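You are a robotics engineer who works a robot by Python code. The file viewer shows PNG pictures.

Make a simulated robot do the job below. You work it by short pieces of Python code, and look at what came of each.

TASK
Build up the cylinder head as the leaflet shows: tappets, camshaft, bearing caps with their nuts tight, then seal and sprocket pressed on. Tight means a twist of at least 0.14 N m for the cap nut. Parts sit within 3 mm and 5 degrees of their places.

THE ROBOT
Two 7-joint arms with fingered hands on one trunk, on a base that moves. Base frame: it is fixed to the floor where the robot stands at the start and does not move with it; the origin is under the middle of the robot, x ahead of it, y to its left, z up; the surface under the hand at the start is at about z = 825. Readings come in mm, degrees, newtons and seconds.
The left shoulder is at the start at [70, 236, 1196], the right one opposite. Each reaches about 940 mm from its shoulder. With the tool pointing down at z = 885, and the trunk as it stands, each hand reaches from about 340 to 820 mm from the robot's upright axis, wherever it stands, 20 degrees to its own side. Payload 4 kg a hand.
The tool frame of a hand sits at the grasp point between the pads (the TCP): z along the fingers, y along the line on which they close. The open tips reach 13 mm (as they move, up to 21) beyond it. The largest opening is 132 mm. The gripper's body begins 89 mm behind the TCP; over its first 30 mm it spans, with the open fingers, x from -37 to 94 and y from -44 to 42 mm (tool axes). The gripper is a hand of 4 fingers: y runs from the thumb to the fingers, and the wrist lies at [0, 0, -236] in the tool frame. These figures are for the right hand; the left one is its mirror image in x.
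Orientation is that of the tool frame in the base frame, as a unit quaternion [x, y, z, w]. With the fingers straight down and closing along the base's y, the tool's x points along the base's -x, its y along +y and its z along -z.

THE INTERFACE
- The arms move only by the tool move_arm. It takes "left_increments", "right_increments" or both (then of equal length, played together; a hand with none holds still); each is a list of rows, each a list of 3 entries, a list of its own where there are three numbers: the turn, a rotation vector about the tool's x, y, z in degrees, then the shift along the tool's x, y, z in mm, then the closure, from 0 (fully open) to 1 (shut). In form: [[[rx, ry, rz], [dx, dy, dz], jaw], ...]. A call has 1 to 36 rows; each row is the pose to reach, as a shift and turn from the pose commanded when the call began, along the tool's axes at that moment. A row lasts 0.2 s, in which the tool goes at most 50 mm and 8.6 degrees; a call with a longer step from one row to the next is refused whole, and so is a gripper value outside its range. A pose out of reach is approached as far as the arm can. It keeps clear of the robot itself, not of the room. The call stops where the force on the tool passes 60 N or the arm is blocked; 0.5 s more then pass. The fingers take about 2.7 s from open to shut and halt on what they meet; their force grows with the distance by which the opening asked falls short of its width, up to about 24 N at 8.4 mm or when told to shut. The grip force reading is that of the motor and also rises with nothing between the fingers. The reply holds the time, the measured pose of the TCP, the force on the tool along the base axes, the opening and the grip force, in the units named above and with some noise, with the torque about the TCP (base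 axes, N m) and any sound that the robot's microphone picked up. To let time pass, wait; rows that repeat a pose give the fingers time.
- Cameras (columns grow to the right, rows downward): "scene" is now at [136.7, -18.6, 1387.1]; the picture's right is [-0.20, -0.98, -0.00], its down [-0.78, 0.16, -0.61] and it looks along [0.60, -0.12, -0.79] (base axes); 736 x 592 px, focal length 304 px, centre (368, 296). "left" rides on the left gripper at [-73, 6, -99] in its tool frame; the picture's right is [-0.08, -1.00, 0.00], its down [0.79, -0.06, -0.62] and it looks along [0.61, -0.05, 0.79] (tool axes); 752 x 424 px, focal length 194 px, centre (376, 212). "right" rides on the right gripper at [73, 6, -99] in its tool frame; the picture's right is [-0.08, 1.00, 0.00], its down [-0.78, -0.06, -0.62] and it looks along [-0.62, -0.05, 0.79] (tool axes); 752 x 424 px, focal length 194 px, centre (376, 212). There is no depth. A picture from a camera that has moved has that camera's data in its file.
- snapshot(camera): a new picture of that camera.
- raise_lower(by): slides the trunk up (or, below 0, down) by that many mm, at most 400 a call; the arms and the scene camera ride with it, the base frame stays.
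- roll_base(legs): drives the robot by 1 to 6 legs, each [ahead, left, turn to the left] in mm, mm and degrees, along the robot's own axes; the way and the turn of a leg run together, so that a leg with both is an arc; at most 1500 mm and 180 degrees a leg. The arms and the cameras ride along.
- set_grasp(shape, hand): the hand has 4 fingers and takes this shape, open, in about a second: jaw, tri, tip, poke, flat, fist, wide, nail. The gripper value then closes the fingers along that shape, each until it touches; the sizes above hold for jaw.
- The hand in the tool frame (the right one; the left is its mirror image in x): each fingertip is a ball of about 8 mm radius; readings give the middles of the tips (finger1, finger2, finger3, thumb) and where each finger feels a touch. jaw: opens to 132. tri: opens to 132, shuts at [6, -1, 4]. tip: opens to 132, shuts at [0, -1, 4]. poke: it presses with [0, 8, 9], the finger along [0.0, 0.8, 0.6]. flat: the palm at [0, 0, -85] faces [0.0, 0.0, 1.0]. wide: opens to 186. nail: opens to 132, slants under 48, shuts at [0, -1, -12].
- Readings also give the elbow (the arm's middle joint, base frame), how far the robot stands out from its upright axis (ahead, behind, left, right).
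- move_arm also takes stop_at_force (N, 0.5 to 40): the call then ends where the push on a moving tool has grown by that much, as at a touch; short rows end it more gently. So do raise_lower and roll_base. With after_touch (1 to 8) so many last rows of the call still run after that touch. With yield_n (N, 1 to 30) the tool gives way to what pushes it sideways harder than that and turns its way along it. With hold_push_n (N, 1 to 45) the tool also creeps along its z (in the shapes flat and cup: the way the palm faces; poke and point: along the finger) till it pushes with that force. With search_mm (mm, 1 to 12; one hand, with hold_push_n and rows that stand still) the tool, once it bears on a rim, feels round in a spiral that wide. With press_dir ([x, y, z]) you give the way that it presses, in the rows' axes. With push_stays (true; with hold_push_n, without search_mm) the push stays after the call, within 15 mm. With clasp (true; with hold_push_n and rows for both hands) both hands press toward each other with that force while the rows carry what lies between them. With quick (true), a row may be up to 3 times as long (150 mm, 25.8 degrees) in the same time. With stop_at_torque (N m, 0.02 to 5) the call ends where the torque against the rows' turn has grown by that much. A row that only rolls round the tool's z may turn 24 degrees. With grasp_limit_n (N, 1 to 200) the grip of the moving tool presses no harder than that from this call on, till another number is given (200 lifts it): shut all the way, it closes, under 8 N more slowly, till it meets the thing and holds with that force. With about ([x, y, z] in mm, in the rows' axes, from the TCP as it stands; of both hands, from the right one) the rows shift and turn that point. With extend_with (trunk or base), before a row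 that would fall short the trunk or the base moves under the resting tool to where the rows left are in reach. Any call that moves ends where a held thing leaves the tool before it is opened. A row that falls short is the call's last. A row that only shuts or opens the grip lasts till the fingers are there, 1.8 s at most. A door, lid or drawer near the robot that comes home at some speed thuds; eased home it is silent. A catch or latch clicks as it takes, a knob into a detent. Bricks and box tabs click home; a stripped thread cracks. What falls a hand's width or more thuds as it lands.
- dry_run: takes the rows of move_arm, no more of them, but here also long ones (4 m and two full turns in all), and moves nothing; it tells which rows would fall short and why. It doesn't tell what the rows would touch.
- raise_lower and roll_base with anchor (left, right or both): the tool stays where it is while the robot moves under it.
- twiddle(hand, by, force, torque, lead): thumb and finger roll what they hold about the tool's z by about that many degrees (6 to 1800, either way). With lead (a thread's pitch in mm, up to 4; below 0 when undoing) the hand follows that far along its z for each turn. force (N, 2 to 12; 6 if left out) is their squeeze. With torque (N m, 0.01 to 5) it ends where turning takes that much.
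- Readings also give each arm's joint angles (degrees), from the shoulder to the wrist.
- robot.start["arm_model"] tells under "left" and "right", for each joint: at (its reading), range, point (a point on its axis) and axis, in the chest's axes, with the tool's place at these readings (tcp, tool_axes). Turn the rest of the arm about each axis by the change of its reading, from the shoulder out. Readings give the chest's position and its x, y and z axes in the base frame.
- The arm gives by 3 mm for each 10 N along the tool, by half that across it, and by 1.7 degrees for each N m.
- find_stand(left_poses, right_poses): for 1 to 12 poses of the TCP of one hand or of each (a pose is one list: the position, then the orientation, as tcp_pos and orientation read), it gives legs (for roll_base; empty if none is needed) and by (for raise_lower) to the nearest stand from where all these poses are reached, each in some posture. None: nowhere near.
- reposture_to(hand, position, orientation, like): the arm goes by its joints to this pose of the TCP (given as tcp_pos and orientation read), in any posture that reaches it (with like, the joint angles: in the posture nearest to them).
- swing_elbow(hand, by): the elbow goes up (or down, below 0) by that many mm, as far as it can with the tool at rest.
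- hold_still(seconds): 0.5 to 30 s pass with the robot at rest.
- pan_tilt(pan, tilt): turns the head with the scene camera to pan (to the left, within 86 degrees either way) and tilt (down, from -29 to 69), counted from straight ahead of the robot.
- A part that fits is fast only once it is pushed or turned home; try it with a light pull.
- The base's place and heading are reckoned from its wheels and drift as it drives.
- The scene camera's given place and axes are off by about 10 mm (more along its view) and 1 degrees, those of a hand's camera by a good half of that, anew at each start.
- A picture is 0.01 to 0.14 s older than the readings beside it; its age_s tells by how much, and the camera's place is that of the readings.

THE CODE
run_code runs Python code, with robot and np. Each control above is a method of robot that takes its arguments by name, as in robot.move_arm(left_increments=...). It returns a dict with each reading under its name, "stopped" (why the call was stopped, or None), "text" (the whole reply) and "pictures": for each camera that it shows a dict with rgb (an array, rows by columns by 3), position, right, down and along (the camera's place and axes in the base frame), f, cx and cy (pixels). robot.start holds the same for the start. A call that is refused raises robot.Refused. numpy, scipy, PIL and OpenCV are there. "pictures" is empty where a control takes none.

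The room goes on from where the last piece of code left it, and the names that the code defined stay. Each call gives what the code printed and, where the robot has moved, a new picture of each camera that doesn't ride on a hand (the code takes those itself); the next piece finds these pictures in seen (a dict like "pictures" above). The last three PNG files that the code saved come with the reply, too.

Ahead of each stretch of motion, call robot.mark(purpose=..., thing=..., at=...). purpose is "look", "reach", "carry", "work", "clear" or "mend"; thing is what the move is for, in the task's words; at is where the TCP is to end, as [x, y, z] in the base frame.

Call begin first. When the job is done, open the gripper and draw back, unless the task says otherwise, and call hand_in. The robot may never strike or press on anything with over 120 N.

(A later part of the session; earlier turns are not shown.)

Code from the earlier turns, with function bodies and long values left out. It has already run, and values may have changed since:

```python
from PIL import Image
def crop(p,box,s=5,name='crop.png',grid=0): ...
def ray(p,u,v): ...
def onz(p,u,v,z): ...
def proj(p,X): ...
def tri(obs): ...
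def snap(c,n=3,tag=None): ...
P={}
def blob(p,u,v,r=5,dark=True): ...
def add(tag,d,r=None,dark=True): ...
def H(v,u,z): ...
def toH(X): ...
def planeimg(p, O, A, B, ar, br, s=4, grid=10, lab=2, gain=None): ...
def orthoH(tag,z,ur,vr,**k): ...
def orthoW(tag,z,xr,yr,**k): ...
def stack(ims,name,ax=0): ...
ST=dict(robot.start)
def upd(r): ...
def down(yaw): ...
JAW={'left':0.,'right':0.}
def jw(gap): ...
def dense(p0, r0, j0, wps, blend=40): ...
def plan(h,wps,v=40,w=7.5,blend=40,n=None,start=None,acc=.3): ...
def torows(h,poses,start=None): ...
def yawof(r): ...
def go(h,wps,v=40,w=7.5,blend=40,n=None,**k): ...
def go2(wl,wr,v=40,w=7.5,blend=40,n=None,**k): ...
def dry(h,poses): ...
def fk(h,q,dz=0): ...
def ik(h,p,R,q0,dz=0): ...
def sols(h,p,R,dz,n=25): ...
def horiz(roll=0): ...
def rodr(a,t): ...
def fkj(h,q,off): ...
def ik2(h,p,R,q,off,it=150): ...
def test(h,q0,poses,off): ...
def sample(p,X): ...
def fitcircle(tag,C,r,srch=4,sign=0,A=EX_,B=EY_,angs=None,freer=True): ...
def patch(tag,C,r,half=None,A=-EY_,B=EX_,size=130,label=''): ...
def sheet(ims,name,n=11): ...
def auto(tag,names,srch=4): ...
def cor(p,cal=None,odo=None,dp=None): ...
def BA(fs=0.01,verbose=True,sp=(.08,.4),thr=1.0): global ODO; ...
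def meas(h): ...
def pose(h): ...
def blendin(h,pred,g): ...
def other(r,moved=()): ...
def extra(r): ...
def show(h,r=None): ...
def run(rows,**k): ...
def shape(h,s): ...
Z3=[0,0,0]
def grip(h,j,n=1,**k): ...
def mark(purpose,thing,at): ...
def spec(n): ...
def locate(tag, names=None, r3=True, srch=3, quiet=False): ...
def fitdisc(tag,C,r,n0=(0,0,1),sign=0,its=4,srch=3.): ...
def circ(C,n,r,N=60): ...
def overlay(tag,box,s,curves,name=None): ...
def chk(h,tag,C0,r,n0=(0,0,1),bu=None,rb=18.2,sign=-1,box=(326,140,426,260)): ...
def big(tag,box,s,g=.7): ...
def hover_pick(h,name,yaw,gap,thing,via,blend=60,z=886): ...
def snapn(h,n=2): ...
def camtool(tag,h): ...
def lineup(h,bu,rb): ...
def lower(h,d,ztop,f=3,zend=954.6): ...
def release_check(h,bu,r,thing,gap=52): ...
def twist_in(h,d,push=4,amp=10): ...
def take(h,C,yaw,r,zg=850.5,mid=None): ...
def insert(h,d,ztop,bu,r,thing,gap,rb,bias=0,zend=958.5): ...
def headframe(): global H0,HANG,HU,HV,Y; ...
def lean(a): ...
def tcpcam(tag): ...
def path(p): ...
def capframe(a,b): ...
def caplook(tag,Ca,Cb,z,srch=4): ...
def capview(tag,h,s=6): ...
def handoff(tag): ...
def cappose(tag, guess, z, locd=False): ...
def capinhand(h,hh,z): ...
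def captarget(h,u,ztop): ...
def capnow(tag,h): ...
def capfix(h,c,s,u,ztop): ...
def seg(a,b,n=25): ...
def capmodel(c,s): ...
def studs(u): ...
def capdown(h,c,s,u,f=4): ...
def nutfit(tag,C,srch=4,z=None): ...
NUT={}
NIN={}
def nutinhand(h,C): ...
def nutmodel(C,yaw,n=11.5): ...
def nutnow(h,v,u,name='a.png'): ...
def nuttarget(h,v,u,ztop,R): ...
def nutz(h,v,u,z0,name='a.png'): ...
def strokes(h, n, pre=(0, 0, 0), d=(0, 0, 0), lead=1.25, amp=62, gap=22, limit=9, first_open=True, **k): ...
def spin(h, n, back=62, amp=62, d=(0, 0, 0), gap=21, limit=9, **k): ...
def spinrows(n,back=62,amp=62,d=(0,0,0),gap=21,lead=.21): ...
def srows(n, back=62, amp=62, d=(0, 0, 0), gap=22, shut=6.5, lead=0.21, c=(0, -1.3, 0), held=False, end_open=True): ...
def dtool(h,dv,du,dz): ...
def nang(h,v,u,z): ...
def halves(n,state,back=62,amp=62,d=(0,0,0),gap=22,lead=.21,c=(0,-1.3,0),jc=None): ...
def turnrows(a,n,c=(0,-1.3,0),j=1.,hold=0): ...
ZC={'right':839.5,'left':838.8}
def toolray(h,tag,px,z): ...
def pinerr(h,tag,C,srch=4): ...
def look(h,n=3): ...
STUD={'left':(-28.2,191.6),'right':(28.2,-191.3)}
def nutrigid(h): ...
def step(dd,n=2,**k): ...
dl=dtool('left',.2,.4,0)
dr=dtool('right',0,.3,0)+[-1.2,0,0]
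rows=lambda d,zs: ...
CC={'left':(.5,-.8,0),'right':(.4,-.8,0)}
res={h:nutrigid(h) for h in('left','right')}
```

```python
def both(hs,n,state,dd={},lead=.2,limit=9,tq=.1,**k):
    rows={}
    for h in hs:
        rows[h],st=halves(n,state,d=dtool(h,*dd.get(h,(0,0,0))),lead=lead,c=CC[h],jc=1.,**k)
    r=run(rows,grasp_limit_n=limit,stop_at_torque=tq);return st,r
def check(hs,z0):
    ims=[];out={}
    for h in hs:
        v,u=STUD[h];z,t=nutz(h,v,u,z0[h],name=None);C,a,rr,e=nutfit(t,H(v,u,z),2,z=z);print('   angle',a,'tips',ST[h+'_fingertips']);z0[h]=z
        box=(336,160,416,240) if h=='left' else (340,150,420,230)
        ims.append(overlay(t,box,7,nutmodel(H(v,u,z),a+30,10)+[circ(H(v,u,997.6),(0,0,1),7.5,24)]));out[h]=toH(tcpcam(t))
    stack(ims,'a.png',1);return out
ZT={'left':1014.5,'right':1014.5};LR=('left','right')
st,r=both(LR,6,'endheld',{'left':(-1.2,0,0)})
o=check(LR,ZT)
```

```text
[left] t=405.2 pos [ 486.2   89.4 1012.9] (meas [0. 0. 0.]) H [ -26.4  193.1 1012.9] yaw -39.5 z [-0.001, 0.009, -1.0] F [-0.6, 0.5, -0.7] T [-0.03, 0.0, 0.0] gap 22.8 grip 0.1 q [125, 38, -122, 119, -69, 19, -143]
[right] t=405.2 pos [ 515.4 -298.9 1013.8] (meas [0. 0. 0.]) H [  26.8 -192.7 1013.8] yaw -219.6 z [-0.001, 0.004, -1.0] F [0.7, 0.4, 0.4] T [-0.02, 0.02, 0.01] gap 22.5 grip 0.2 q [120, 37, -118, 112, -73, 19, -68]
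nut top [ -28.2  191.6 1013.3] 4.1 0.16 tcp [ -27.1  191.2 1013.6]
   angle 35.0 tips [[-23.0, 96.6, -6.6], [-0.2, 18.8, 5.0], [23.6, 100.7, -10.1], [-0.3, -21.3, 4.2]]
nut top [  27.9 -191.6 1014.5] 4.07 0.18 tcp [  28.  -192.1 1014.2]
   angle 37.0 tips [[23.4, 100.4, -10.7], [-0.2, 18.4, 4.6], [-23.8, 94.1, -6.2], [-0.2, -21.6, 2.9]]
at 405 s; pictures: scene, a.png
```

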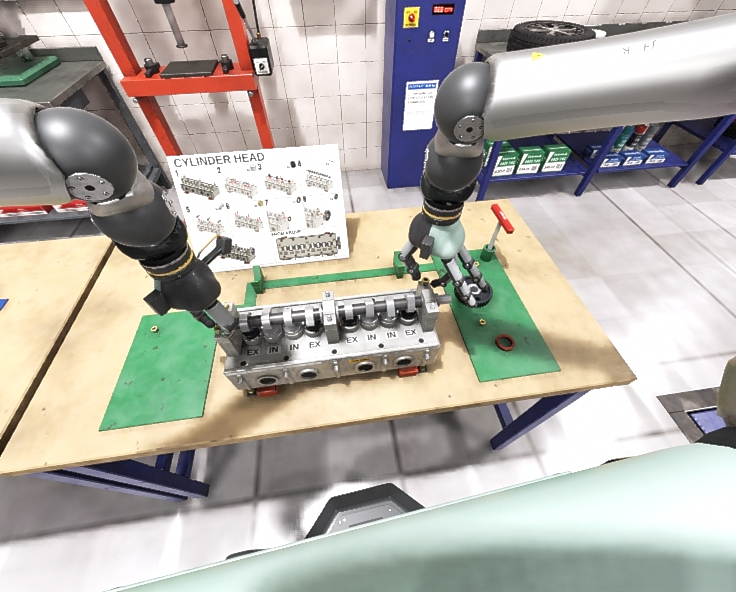

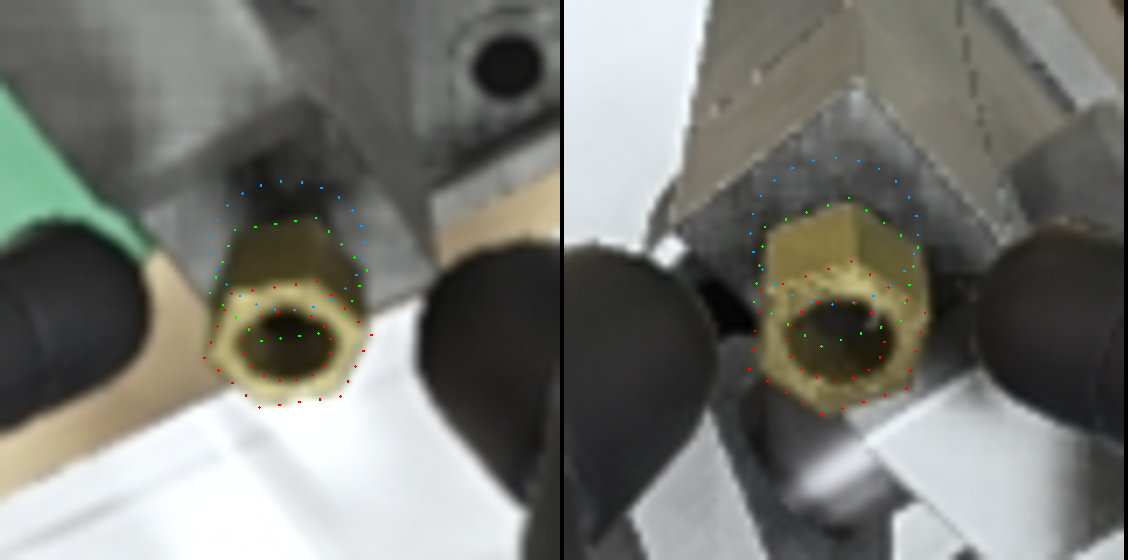

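```python
st,r=both(LR,7,'end',{'left':(-.8,0,0),'right':(0,.4,0)})
if not r['stopped']: st,r=both(LR,7,st)
o=check(LR,ZT);print(st)
```

```text
[left] t=412.7 pos [ 483.8   88.2 1012.8] (meas [0. 0. 0.]) H [ -28.7  191.7 1012.8] yaw 22.4 z [0.002, 0.002, -1.0] F [-0.8, -1.3, 0.2] T [-0.02, 0.02, 0.02] gap 9.5 grip 8.6 q [122, 40, -118, 120, -72, 18, -81]
[right] t=412.7 pos [ 517.9 -300.2 1015.6] (meas [0. 0. 0.]) H [  29.3 -193.8 1015.6] yaw -158.0 z [-0.002, -0.002, -1.0] F [-0.1, -0.1, -0.4] T [0.01, -0.04, -0.01] gap 10.0 grip 8.9 q [124, 35, -123, 112, -68, 21, -129]
   > left_touch: [-, [-1.9, 5.4, 4.8], -, [-1.5, -8.8, 4.4]]
   > right_touch: [-, [0.2, 6.0, 4.0], -, [0.6, -8.9, 4.9]]
[left] t=420.2 pos [ 484.3   89.4 1012.6] (meas [0. 0. 0.]) H [ -28.3  192.9 1012.6] yaw -39.5 z [-0.001, 0.004, -1.0] F [-0.8, 0.1, 1.4] T [0.05, -0.02, 0.01] gap 20.5 grip 0.1 q [124, 38, -122, 119, -70, 19, -143]
[right] t=420.2 pos [ 516.6 -299.6 1014. ] (meas [0. 0. 0.]) H [  28.  -193.3 1014. ] yaw -220.0 z [-0.001, -0.002, -1.0] F [-0.8, 0.6, -0.4] T [-0.02, 0.0, -0.01] gap 21.8 grip 0.1 q [120, 37, -117, 112, -73, 18, -68]
   > left_touch: [-, [-4.6, 15.8, 14.2], -, -]
nut top [ -28.2  191.6 1011.9] 4.27 0.13 tcp [ -28.2  190.9 1012.7]
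   angle 39.0 tips [[-23.1, 99.0, -7.8], [0.4, 16.9, 5.0], [23.6, 97.1, -6.3], [0.1, -21.5, 4.0]]
nut top [  28.  -191.6 1013.2] 4.13 0.29 tcp [  28.7 -192.  1014. ]
   angle 46.0 tips [[22.9, 94.2, -5.0], [0.6, 17.6, 5.6], [-23.6, 92.5, -4.3], [-0.2, -19.9, 2.8]]
end
at 420 s; pictures: scene, a.png
```

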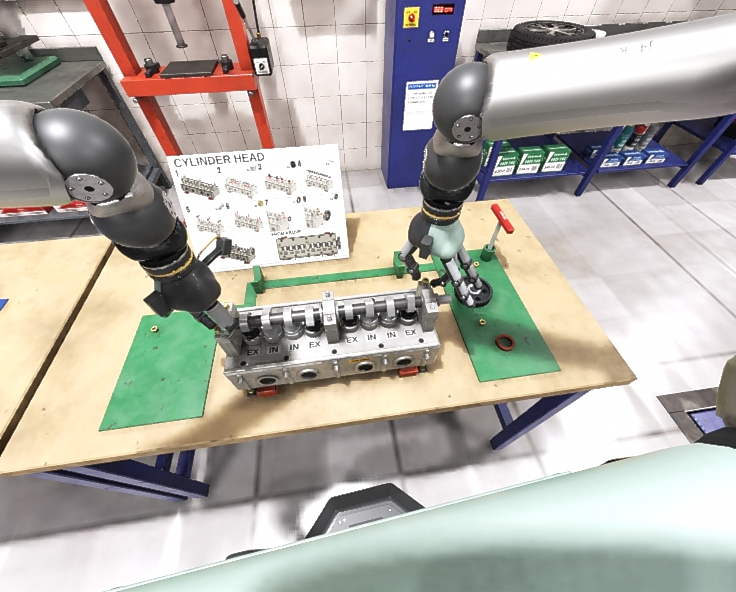

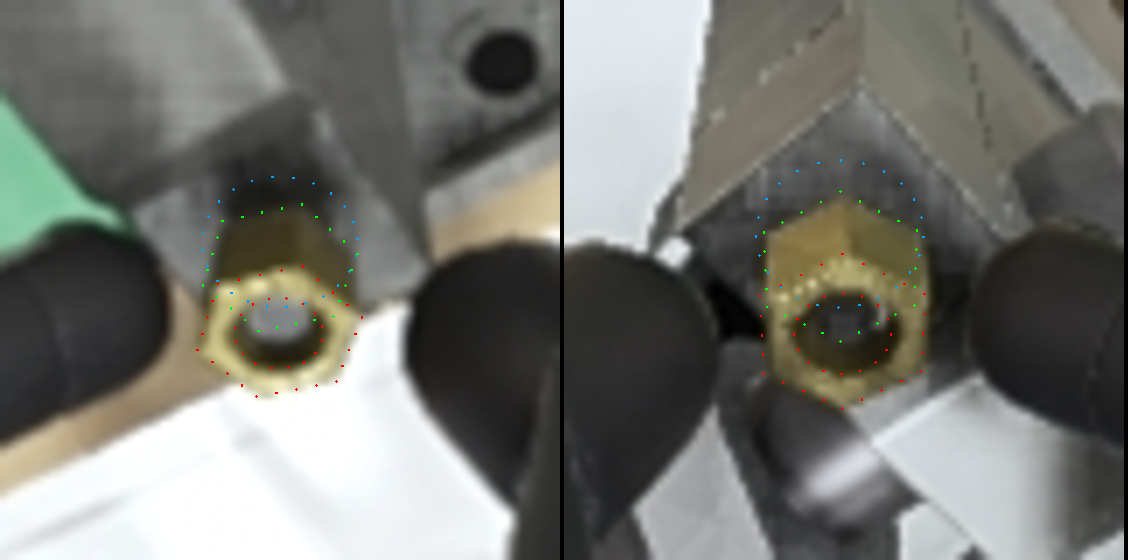

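```python
st,r=both(LR,7,'end',{'left':(-.4,0,0),'right':(0,.3,-.6)},lead=.05,amp=56,gap=21)
if not r['stopped']: st,r=both(LR,7,st,{'right':(0,0,-.5)},lead=.05,amp=56,back=56,gap=21)
o=check(LR,ZT);print(st)
```

```text
[left] t=427.7 pos [ 482.2   89.  1012.4] (meas [0. 0. 0.]) H [ -30.4  192.4 1012.4] yaw 22.4 z [-0.005, 0.003, -1.0] F [-1.3, -1.6, 0.2] T [0.0, 0.01, -0.01] gap 11.0 grip 8.4 q [122, 40, -118, 119, -73, 18, -81]
[right] t=427.7 pos [ 515.9 -298.2 1011.4] (meas [0. 0. 0.]) H [  27.2 -192.  1011.4] yaw -157.6 z [-0.003, 0.004, -1.0] F [-0.3, 1.6, 0.1] T [0.0, 0.01, 0.01] gap 10.9 grip 9.2 q [124, 35, -123, 112, -68, 21, -130]
   > left_touch: [-, [-1.9, 5.6, 4.7], -, [0.1, -8.8, 2.8]]
   > right_touch: [-, [0.4, 7.5, 4.8], -, [0.4, -8.6, 4.0]]
[left] t=435.2 pos [ 482.9   89.1 1012.6] (meas [0. 0. 0.]) H [ -29.7  192.6 1012.6] yaw -33.6 z [-0.001, 0.004, -1.0] F [-0.2, -0.8, -0.6] T [0.04, -0.01, 0.01] gap 19.3 grip 0.1 q [124, 38, -122, 120, -70, 18, -137]
[right] t=435.2 pos [ 515.4 -298.  1011.7] (meas [0. 0. 0.]) H [  26.7 -191.8 1011.7] yaw -213.7 z [0.0, 0.0, -1.0] F [-0.6, 0.4, 0.8] T [-0.01, -0.01, -0.02] gap 18.4 grip 0.0 q [121, 37, -119, 112, -72, 19, -74]
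nut top [ -28.2  191.7 1010.6] 4.36 0.13 tcp [ -29.7  191.  1012.8]
   angle 50.0 tips [[-23.1, 97.4, -6.3], [0.5, 17.0, 5.7], [23.0, 96.4, -6.6], [0.8, -19.9, 3.9]]
nut top [  28.  -191.6 1012. ] 4.18 0.25 tcp [  28.3 -192.1 1012.4]
   angle 50.0 tips [[23.3, 100.2, -10.0], [-0.3, 17.8, 4.9], [-22.2, 96.1, -5.6], [0.6, -20.1, 4.6]]
end
at 435 s; pictures: scene, a.png
```

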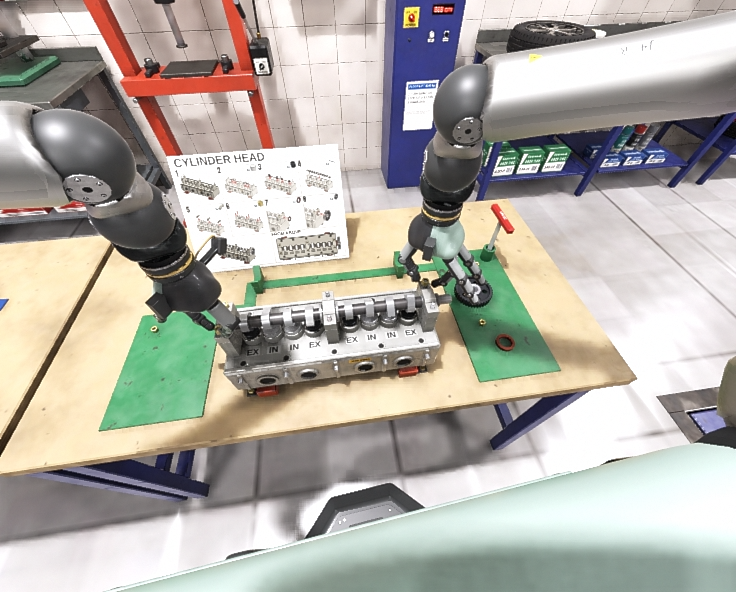

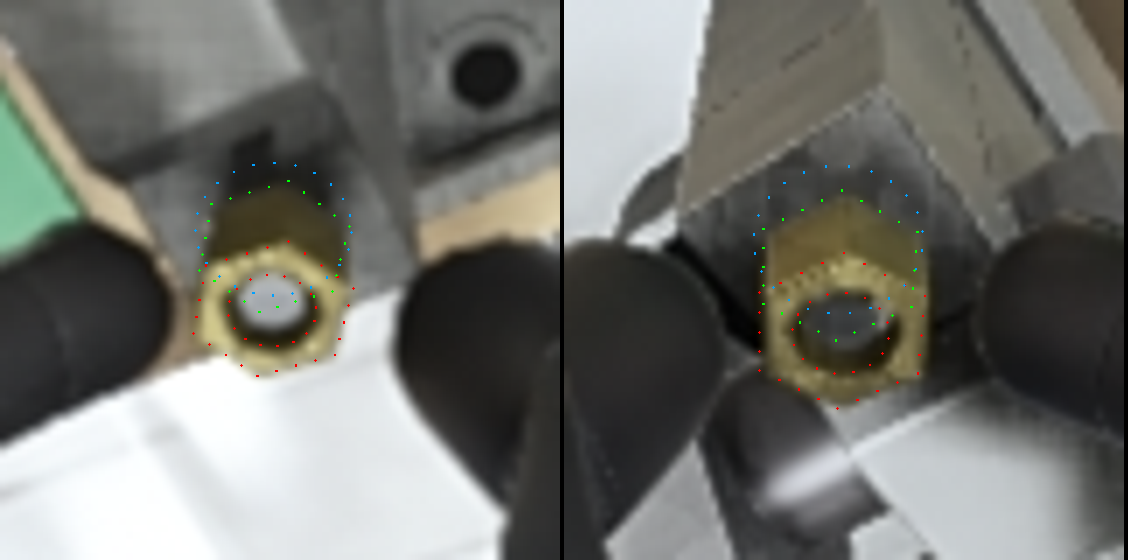

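```python
kw=dict(lead=.05,amp=56,back=56,gap=21)
st,r=both(LR,7,'end',{'left':(.9,.2,-.5),'right':(0,.3,0)},**kw)
if not r['stopped']: st,r=both(LR,7,st,**kw)
o=check(LR,ZT);print(st)
```

```text
[left] t=442.7 pos [ 484.1   89.7 1011.3] (meas [0. 0. 0.]) H [ -28.5  193.2 1011.3] yaw 22.1 z [-0.001, 0.004, -1.0] F [0.2, -0.6, -0.5] T [-0.02, 0.0, -0.01] gap 11.5 grip 8.9 q [121, 40, -117, 119, -73, 17, -82]
[right] t=442.7 pos [ 517.1 -299.3 1012.1] (meas [0. 0. 0.]) H [  28.5 -193.  1012.1] yaw -157.6 z [-0.002, 0.002, -1.0] F [0.1, 1.9, -0.3] T [-0.02, 0.0, 0.02] gap 11.1 grip 9.3 q [124, 36, -123, 112, -69, 20, -129]
   > left_touch: [-, [0.2, 5.8, 5.5], -, [-0.1, -8.8, 3.5]]
   > right_touch: [-, [0.3, 7.8, 5.4], -, [0.1, -7.9, 3.8]]
[left] t=450.2 pos [ 485.1   88.  1011.1] (meas [0. 0. 0.]) H [ -27.4  191.6 1011.1] yaw -33.7 z [-0.002, 0.009, -1.0] F [0.0, 0.9, -0.4] T [-0.03, 0.01, -0.01] gap 21.3 grip 0.0 q [124, 38, -121, 119, -70, 18, -137]
[right] t=450.2 pos [ 515.3 -298.  1010.4] (meas [0. 0. 0.]) H [  26.6 -191.8 1010.4] yaw -213.6 z [-0.0, 0.006, -1.0] F [0.5, -0.7, 0.3] T [0.02, -0.03, 0.0] gap 19.9 grip 0.0 q [120, 37, -118, 112, -72, 18, -74]
   > right_touch: [-, [-5.2, 15.5, 14.2], -, -]
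nut top [ -28.2  191.7 1009.6] 4.4 0.1 tcp [ -27.5  191.4 1012. ]
   angle 31.0 tips [[-22.8, 100.2, -8.9], [0.4, 16.8, 5.1], [23.2, 97.4, -7.3], [0.2, -20.0, 2.6]]
nut top [  28.  -191.6 1011. ] 4.17 0.2 tcp [  28.1 -190.9 1010.6]
   angle 56.0 tips [[22.4, 94.9, -5.5], [-0.6, 15.5, 3.6], [-22.9, 96.4, -6.4], [0.2, -19.8, 2.6]]
end
at 450 s; pictures: scene, a.png
```

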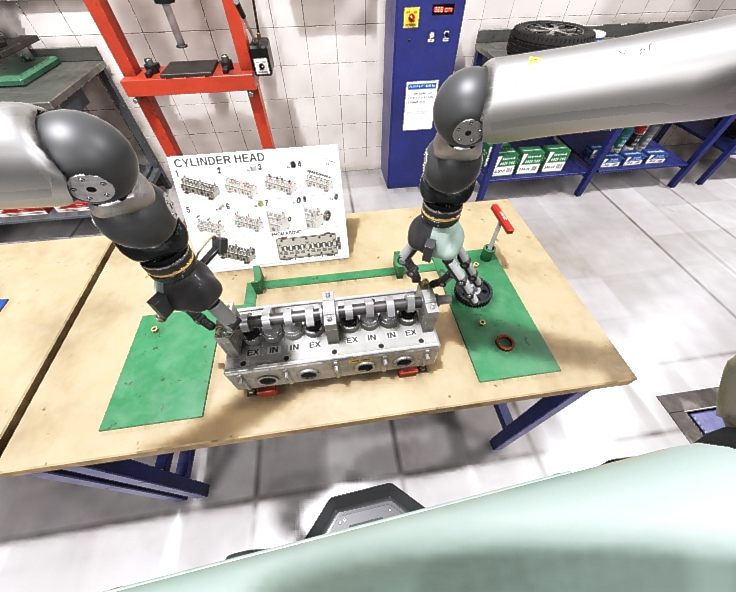

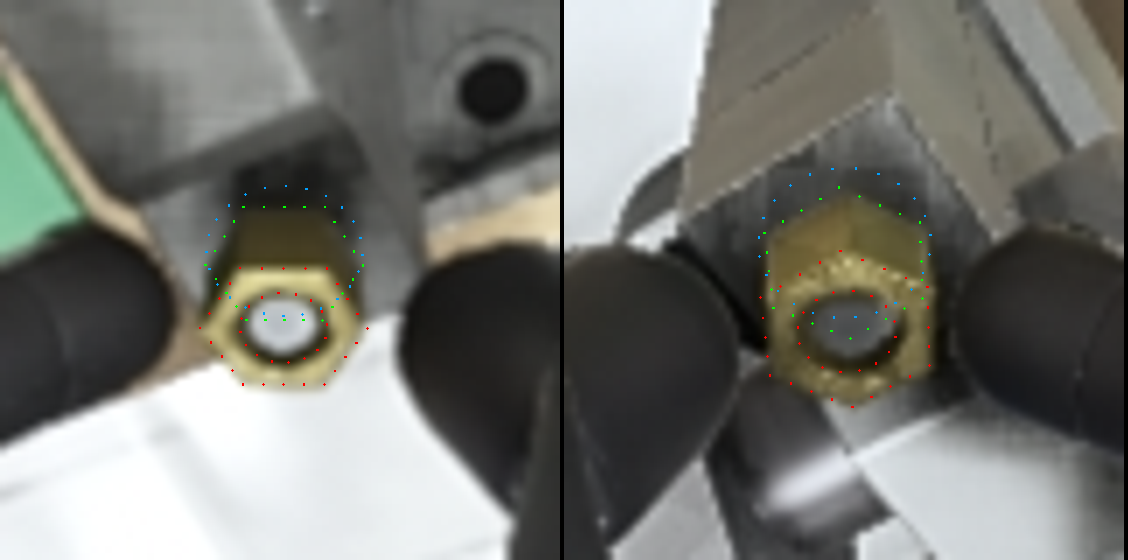

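```python
kw=dict(lead=.0,amp=54,gap=21)
st,r=both(LR,7,'end',{'left':(-.3,0,-.2),'right':(.4,0,.4)},back=56,**kw)
if not r['stopped']: st,r=both(LR,7,st,back=54,**kw)
o=check(LR,ZT);print(st)
```

```text
[left] t=457.7 pos [ 483.8   89.1 1010.2] (meas [0. 0. 0.]) H [ -28.8  192.6 1010.2] yaw 22.3 z [-0.0, 0.002, -1.0] F [0.0, -0.8, -0.1] T [0.02, 0.0, 0.01] gap 9.6 grip 3.9 q [121, 40, -117, 119, -74, 17, -82]
[right] t=457.7 pos [ 516.9 -298.1 1012.1] (meas [0. 0. 0.]) H [  28.2 -191.8 1012.1] yaw -158.1 z [-0.004, 0.001, -1.0] F [0.8, 0.9, 0.3] T [-0.02, -0.01, -0.01] gap 11.3 grip 9.3 q [124, 35, -123, 112, -68, 20, -129]
   > left_touch: [-, [-2.3, 6.5, 4.8], -, [-0.6, -9.9, 4.2]]
   > right_touch: [-, [-0.5, 6.9, 6.6], -, [-1.0, -8.2, 4.5]]
[left] t=465.2 pos [ 485.2   88.  1011.5] (meas [0. 0. 0.]) H [ -27.3  191.6 1011.5] yaw -31.9 z [-0.003, 0.005, -1.0] F [-0.4, -0.7, 0.1] T [0.01, 0.02, 0.02] gap 19.0 grip 0.0 q [124, 38, -121, 119, -70, 18, -135]
[right] t=465.2 pos [ 515.6 -298.1 1011.7] (meas [0. 0. 0.]) H [  26.9 -191.9 1011.7] yaw -212.2 z [-0.002, 0.001, -1.0] F [-0.3, -0.2, -0.5] T [0.03, -0.01, -0.02] gap 19.7 grip 0.0 q [120, 37, -118, 112, -72, 18, -76]
nut top [ -28.2  191.6 1009. ] 4.34 0.1 tcp [ -28.   190.6 1012.1]
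   angle 3.0 tips [[-23.5, 98.1, -7.6], [-0.2, 17.6, 5.3], [23.5, 99.6, -9.2], [-0.1, -19.7, 3.7]]
nut top [  28.  -191.6 1010.2] 4.11 0.2 tcp [  28.8 -191.4 1012. ]
   angle 35.0 tips [[22.9, 100.3, -9.1], [0.0, 17.3, 5.4], [-23.1, 93.4, -4.5], [0.1, -18.2, 2.9]]
end
at 465 s; pictures: scene, a.png
```

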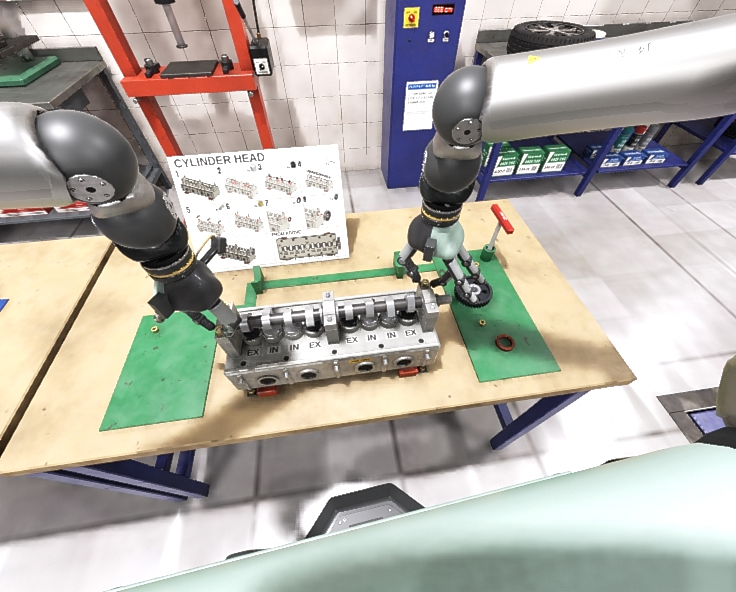

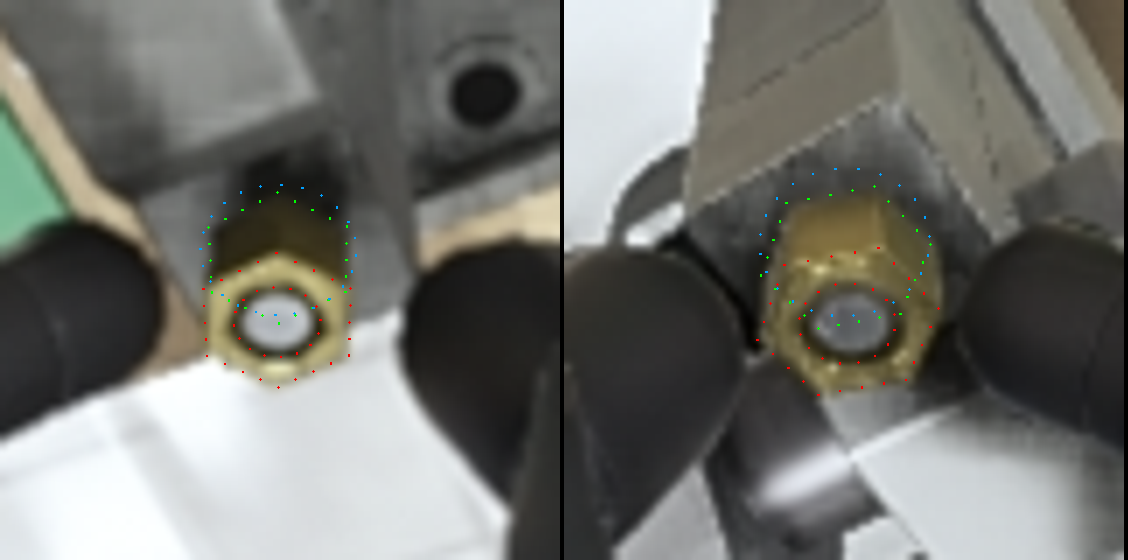

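```python
ts='Sw';snap('scene',6,ts)
print([k for k in P if k[0] in 'tR'][:80])
W0=np.array([728,-567,900.])
out=[]
for k in P:
    try:
        c=cor(P[k])
    except Exception as e: continue
    d=W0-c['position']
    if d@c['along']<30: continue
    u,v=proj(c,W0[None])[0];hh,ww=P[k]['rgb'].shape[:2]
    if 20<u<ww-20 and 20<v<hh-20: out.append((round(np.linalg.norm(d)/c['f'],2),k,int(u),int(v),np.round(c['position']).tolist()))
for o in sorted(out)[:25]: print(o)
```

```text
['R0', 'R1', 'R63', 'R64', 'R65', 'R66', 'R67', 'R68', 'R69', 'R70', 'R71', 'R72', 'R73', 'R74', 'R75', 'R77', 'R79', 'R81', 'R83', 'R85', 'R87', 'R89', 'R91', 'R93', 'R95', 'R97', 'R99', 'R101', 'R103', 'R104', 'R105', 'R106', 'R107', 'R108', 'R144', 'R146', 'R148', 'R150', 'R152', 'R153', 'R154', 'R155', 'R156', 'R158', 'R161', 'R163', 'R165', 'R167', 'R169', 'R171', 'R173', 'R175', 'R177']
(np.float64(0.79), 'R95', 248, 367, [646.0, -441.0, 930.0])
(np.float64(0.8), 'R93', 244, 366, [647.0, -438.0, 931.0])
(np.float64(0.82), 'R91', 275, 299, [650.0, -444.0, 966.0])
(np.float64(0.9), 'R70', 30, 190, [581.0, -626.0, 972.0])
(np.float64(1.54), 'R63', 159, 41, [539.0, -607.0, 1130.0])
(np.float64(2.44), 'R0', 322, 235, [414.0, -417.0, 1222.0])
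(np.float64(2.49), 'R1', 366, 209, [435.0, -521.0, 1282.0])
(np.float64(2.59), 'L47', 494, 328, [490.0, -152.0, 1059.0])
(np.float64(2.6), 'L48', 494, 328, [489.0, -152.0, 1060.0])
(np.float64(2.62), 'L46', 490, 324, [490.0, -149.0, 1069.0])
(np.float64(2.76), 'L40', 483, 335, [495.0, -111.0, 1062.0])
(np.float64(2.76), 'L41', 484, 339, [494.0, -110.0, 1053.0])
(np.float64(2.76), 'L42', 485, 340, [494.0, -109.0, 1054.0])
(np.float64(2.78), 'L39', 481, 330, [496.0, -110.0, 1072.0])
(np.float64(3.01), 'S4', 488, 233, [156.0, -113.0, 1455.0])
(np.float64(3.02), 'S1', 488, 233, [156.0, -113.0, 1456.0])
(np.float64(3.02), 'S16', 488, 234, [156.0, -112.0, 1457.0])
(np.float64(3.02), 'S2', 488, 234, [156.0, -112.0, 1457.0])
(np.float64(3.02), 'S3', 488, 234, [156.0, -112.0, 1459.0])
(np.float64(3.02), 'S5', 488, 234, [157.0, -111.0, 1458.0])
(np.float64(3.03), 'S6', 488, 235, [157.0, -110.0, 1460.0])
(np.float64(3.03), 'S7', 488, 234, [156.0, -112.0, 1459.0])
(np.float64(3.03), 'Sw', 488, 235, [156.0, -111.0, 1460.0])
(np.float64(3.14), 'S0', 527, 206, [136.0, -7.0, 1397.0])
(np.float64(3.19), 'L82', 369, 396, [720.0, 47.0, 985.0])
at 465 s; pictures: none, as the robot has not moved
```

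```python
stack([Image.fromarray(P[k]['rgb']) for k in('R95','R91','R70')],'a.png')
def around(k,X,w,s):
    u,v=proj(cor(P[k]),np.array(X,float)[None])[0];b=(int(u-w),int(v-w),int(u+w),int(v+w))
    return Image.fromarray(P[k]['rgb']).crop(b).resize((2*w*s,2*w*s),Image.BICUBIC)
stack([around('R63',W0,75,4),around('R0',W0,50,6)],'b.png',1)
stack([around('Sw',W0,40,8),around('R1',W0,40,8)],'c.png',1)
```

```text
at 465 s; pictures: a.png, b.png, c.png
```

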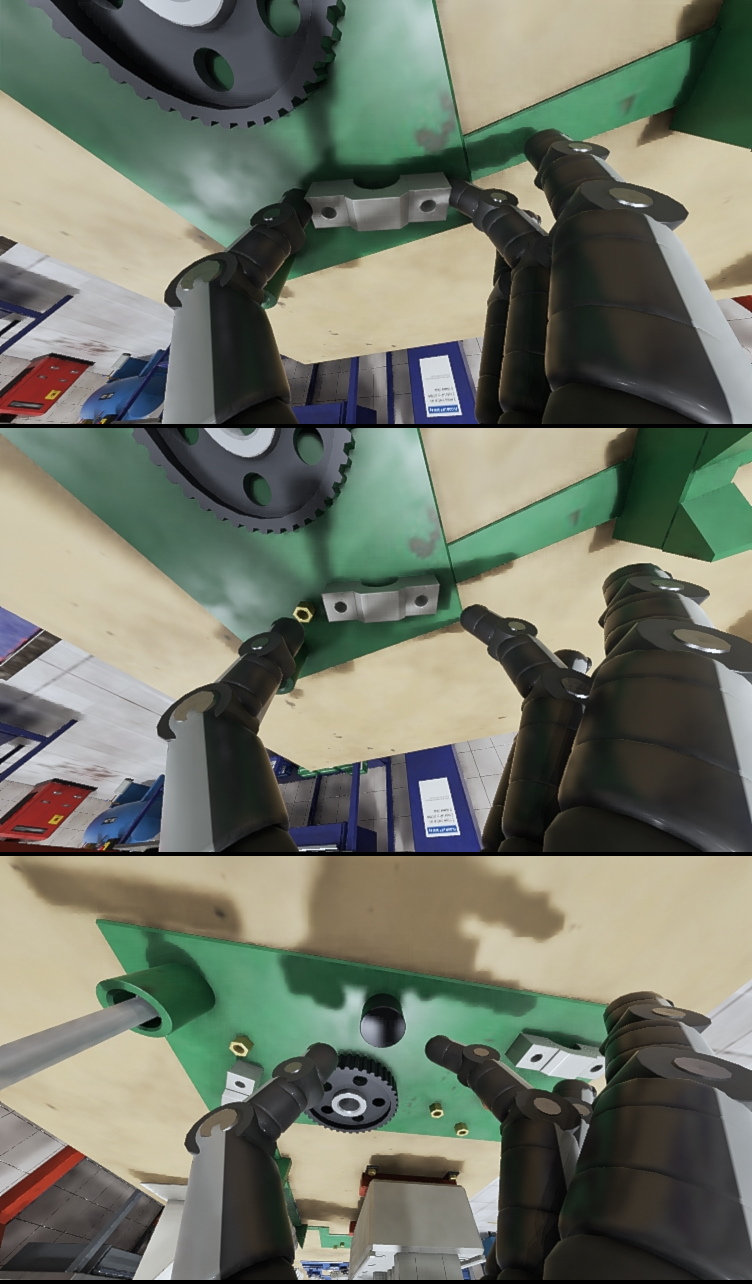

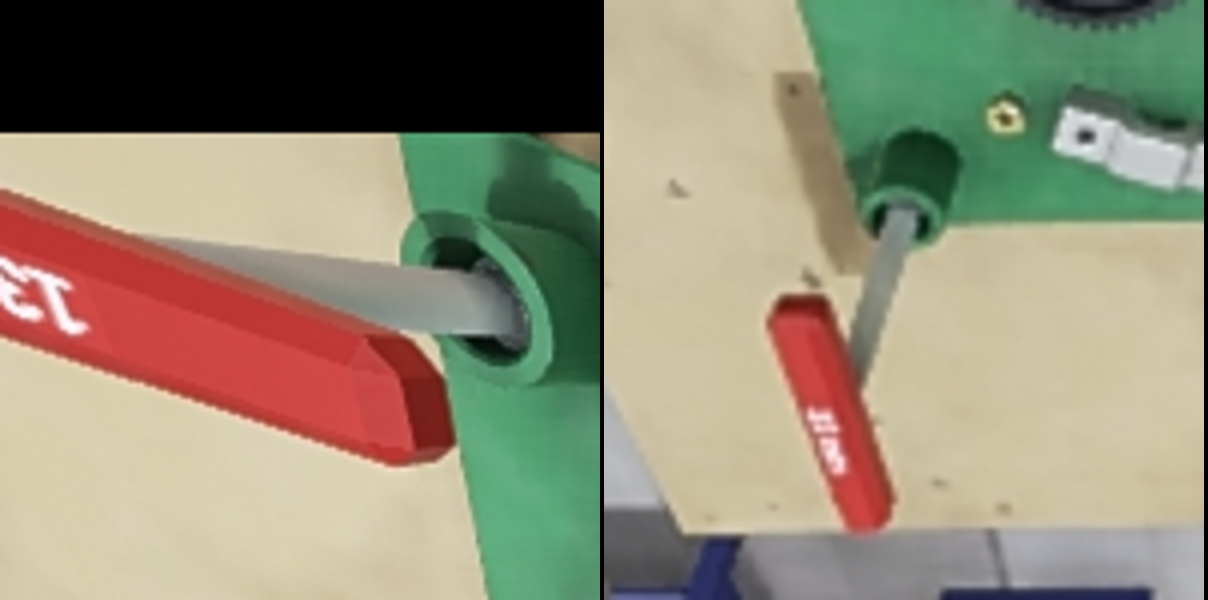

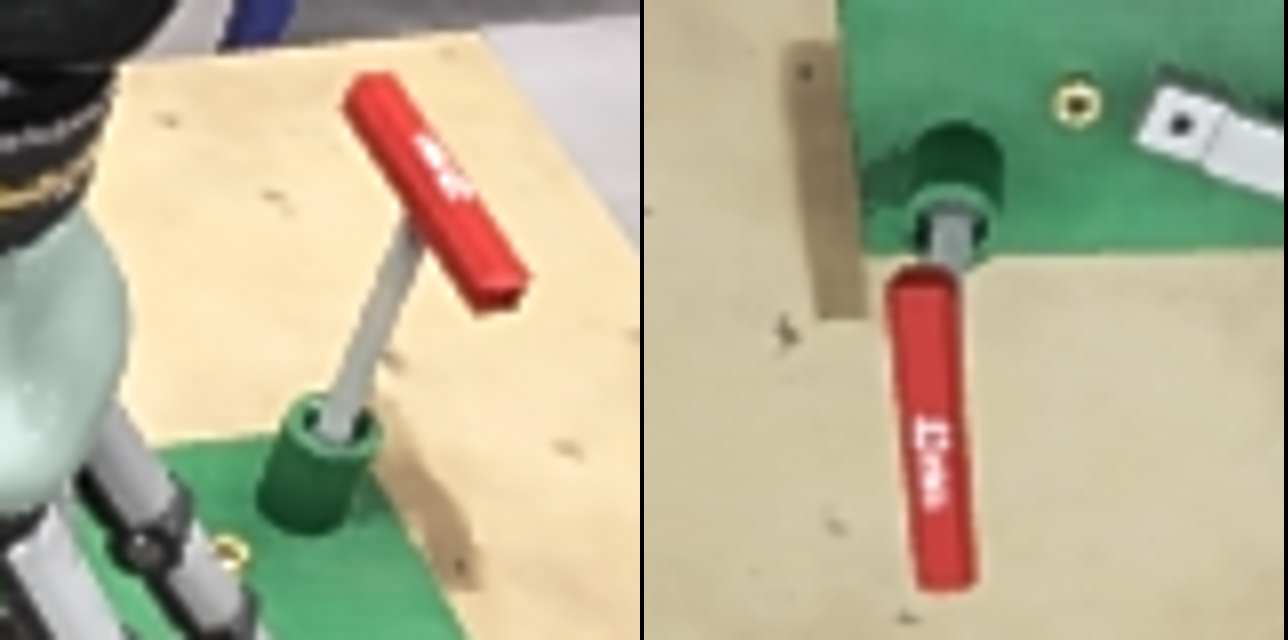

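```python
def hover(h,name,yaw,z=13.):
    C=NUT[name][0];R=down(yaw);T=np.array([C[0],C[1],ZC[h]+z])-R.apply({'left':[.3,0,0],'right':[-.5,-.5,0]}[h]);T[:2]-=OFF[h];return T,R
OFF={'left':np.array([1.,-1.]),'right':np.array([1.,0.])}
TL,RL=hover('left','nL1',31);TR,RR=hover('right','nR2',174)
pl,pr=pose('left')[0],pose('right')[0]
wl=[(pl+[0,0,30],pose('left')[1],None),(np.array([560,205,1035.]),down(-5),jw(26)),(TL+[-5,-8,50],RL,None),(TL,RL,None)]
wr=[(pr+[0,0,30],pose('right')[1],None),(np.array([505,-420,1035.]),down(165),jw(26)),(TR+[0,3,50],RR,None),(TR,RR,None)]
mark('reach','cap nuts',TL)
r=go2(wl,wr,v=32,blend=25)
def hovercheck(d_):
    ims=[];out={}
    for h,n in d_.items():
        t=look(h);d,C1,a=pinerr(h,t,NUT[n][0]);out[h]=(d,C1,a);NUT[n]=(C1,a)
        ims.append(overlay(t,(316,140,436,250),6,nutmodel(C1,a+30,10)))
    stack(ims,'a.png',1);return out
NN={'left':'nL1','right':'nR2'};o=hovercheck(NN)
```

```text
[left] t=468.8 pos [642.5 318.1 852.5] (meas [ 0.4 -0.4  0.8]) H [115.4 431.  852.5] yaw 31.0 z [0.002, 0.001, -1.0] F [0.1, -0.4, -0.5] T [-0.02, 0.0, 0.0] gap 23.7 grip 0.0 q [96, 41, -125, 62, -64, 18, -125]
[right] t=468.8 pos [ 500.5 -463.9  852.7] (meas [ 0.6 -0.6  0.2]) H [  22.1 -358.3  852.7] yaw -185.9 z [0.0, 0.002, -1.0] F [0.4, -0.6, 0.1] T [0.0, 0.01, 0.03] gap 25.8 grip 0.1 q [104, 57, -127, 105, -64, 1, -128]
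left nut from pinch [-2.  -1.4 13.8] angle 2.0 fit 4.14 0.13
right nut from pinch [-1.1  1.3 13.2] angle 24.0 fit 4.28 0.12
at 469 s; pictures: scene, a.png
```

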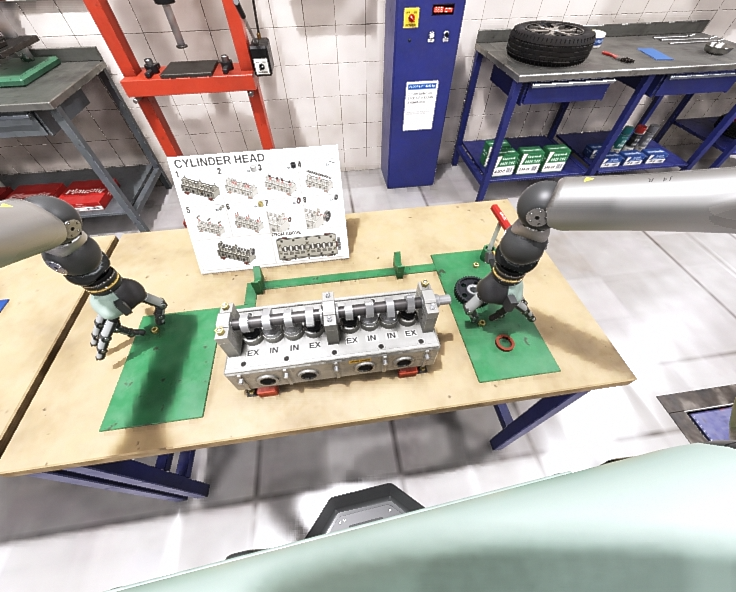

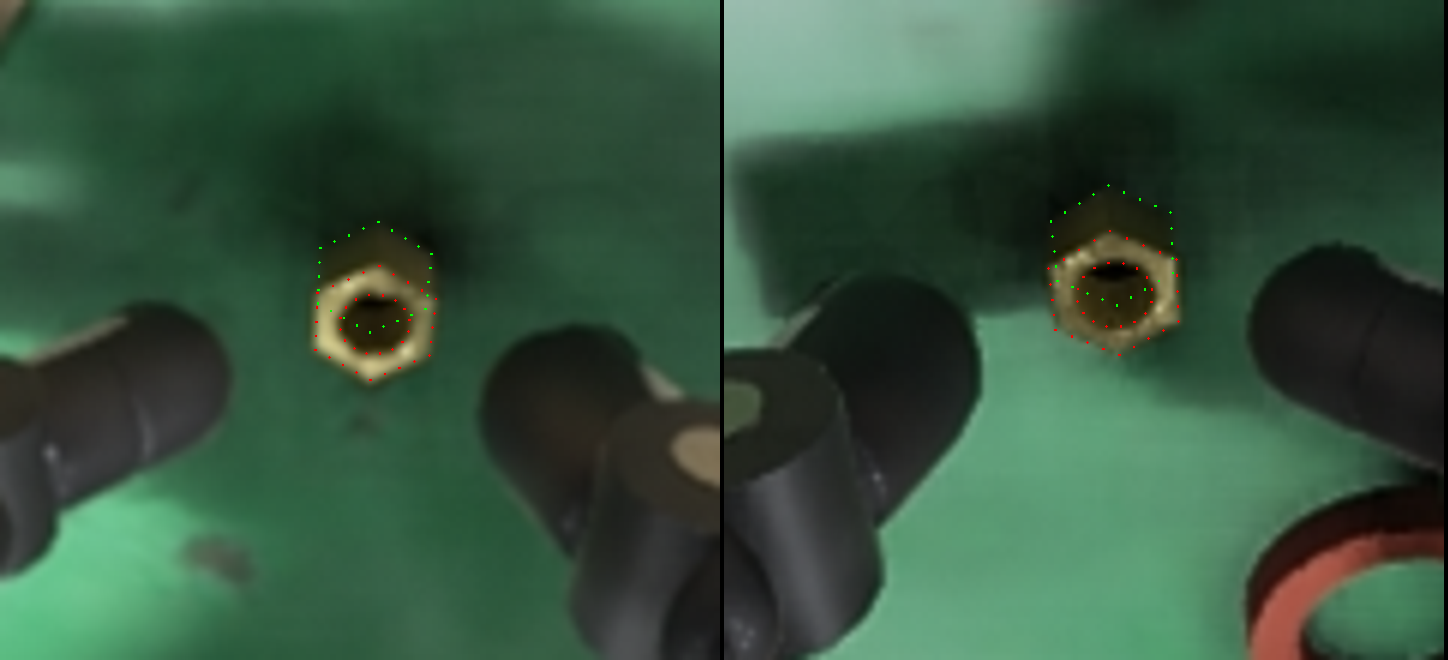

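```python
def godown(o,stay=1.2):
    rows={}
    for h,(d,C1,a) in o.items():
        dd=np.array([d[0]*.9,d[1]*.7,d[2]-stay]);rows[h]=[[Z3,[dd[0]*min(1,f*1.3),dd[1]*min(1,f*1.3),dd[2]*f],JAW[h]] for f in(.4,.8,1)]
    return run(rows,stop_at_force=3)
r=godown(o);o=hovercheck(NN)
```

```text
[left] t=469.8 pos [643.9 318.2 839.7] (meas [-0.7  0.1 -0.3]) H [116.8 431.2 839.7] yaw 31.0 z [0.002, 0.002, -1.0] F [-0.7, 0.2, -0.2] T [-0.01, 0.04, -0.01] gap 24.1 grip 0.1 q [94, 40, -125, 61, -63, 18, -125]
[right] t=469.8 pos [ 500.2 -464.7  841. ] (meas [ 0.8 -0.1  0.4]) H [  21.9 -359.1  841. ] yaw -185.9 z [0.001, 0.003, -1.0] F [0.2, -0.2, 0.7] T [-0.02, 0.01, 0.02] gap 25.8 grip 0.0 q [100, 58, -123, 104, -64, -1, -130]
   > left_touch: [-, [4.4, 20.4, 14.7], -, [5.9, -24.9, 15.2]]
left nut from pinch [-0.9 -1.1  0.9] angle 3.0 fit 4.1 0.06
right nut from pinch [0.3 0.6 1.5] angle 23.0 fit 4.31 0.16
at 470 s; pictures: scene, a.png
```

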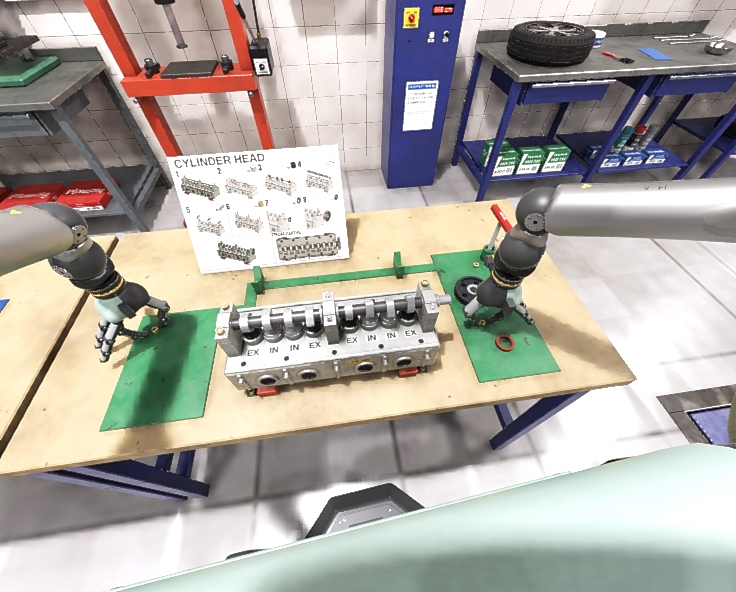

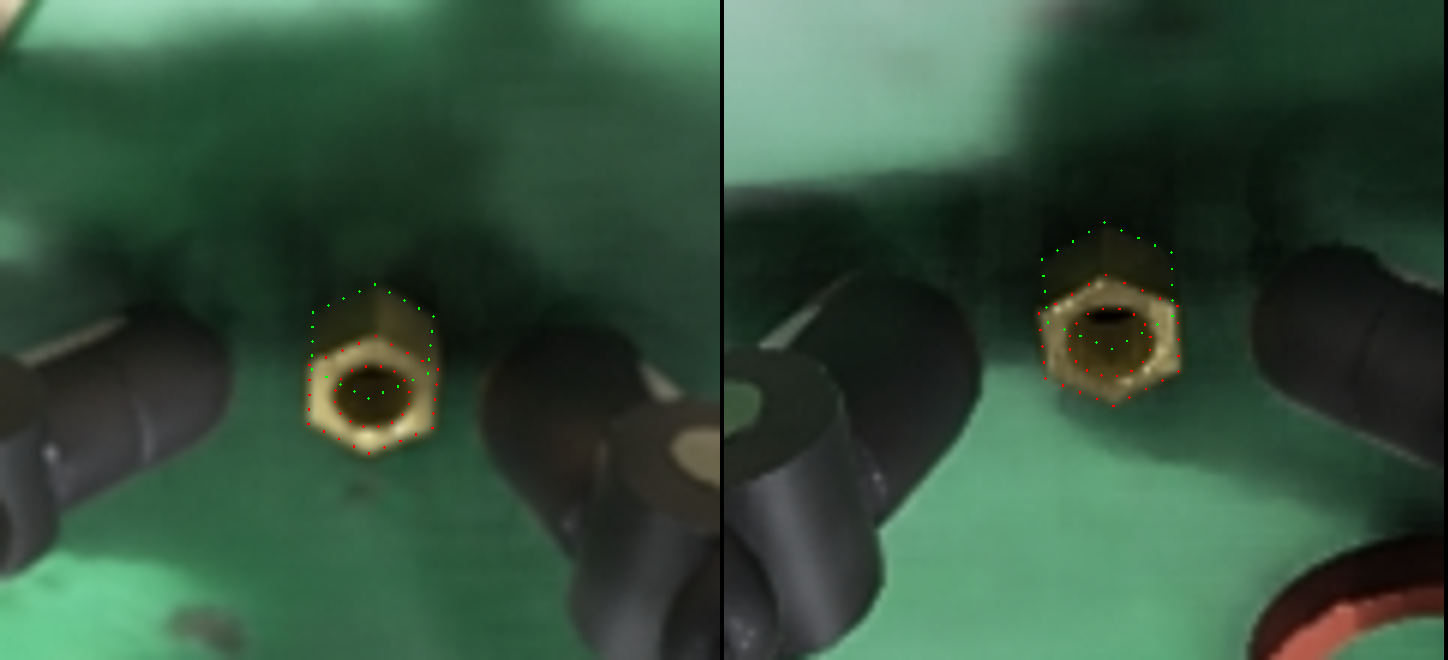

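```python
r=run({h:[[Z3,Z3,JAW[h]]]+[[Z3,Z3,1.]]*4 for h in LR},hold_push_n=1.5,grasp_limit_n=5)
o=hovercheck(NN);print(ST['left_fingertips'],ST['right_fingertips'])
```

```text
[left] t=472.8 pos [643.6 318.7 839. ] (meas [0. 0. 0.]) H [116.5 431.7 839. ] yaw 31.0 z [0.003, 0.003, -1.0] F [0.8, 0.0, 0.7] T [0.01, -0.03, 0.01] gap 12.3 grip 5.1 q [94, 40, -125, 60, -63, 18, -125]
[right] t=472.8 pos [ 501.2 -464.6  840. ] (meas [0. 0. 0.]) H [  22.8 -358.9  840. ] yaw -185.8 z [0.002, 0.004, -1.0] F [0.2, -0.4, 1.8] T [0.02, -0.01, -0.03] gap 11.8 grip 2.6 q [100, 58, -123, 104, -64, -1, -130]
   > left_mean force: [0.04, -0.06, 1.53]
   > left_touch: [-, [1.0, 6.5, 4.7], -, [0.7, -9.7, 5.4]]
   > right_mean force: [0.14, 0.2, 0.99]
   > right_touch: [-, [-2.2, 6.5, 4.2], -, [-1.1, -7.5, 6.0]]
left nut from pinch [-0.4 -0.2  0.2] angle 4.0 fit 4.13 0.1
right nut from pinch [-2.2  0.5  0.5] angle 26.0 fit 4.28 0.18
[[-22.6, 82.4, 2.4], [0.5, 13.0, 5.1], [22.6, 82.3, 1.1], [0.1, -15.5, 3.0]] [[23.5, 89.5, -2.8], [-0.1, 13.3, 4.4], [-23.2, 90.6, -3.1], [0.8, -15.5, 2.5]]
at 473 s; pictures: scene, a.png
```

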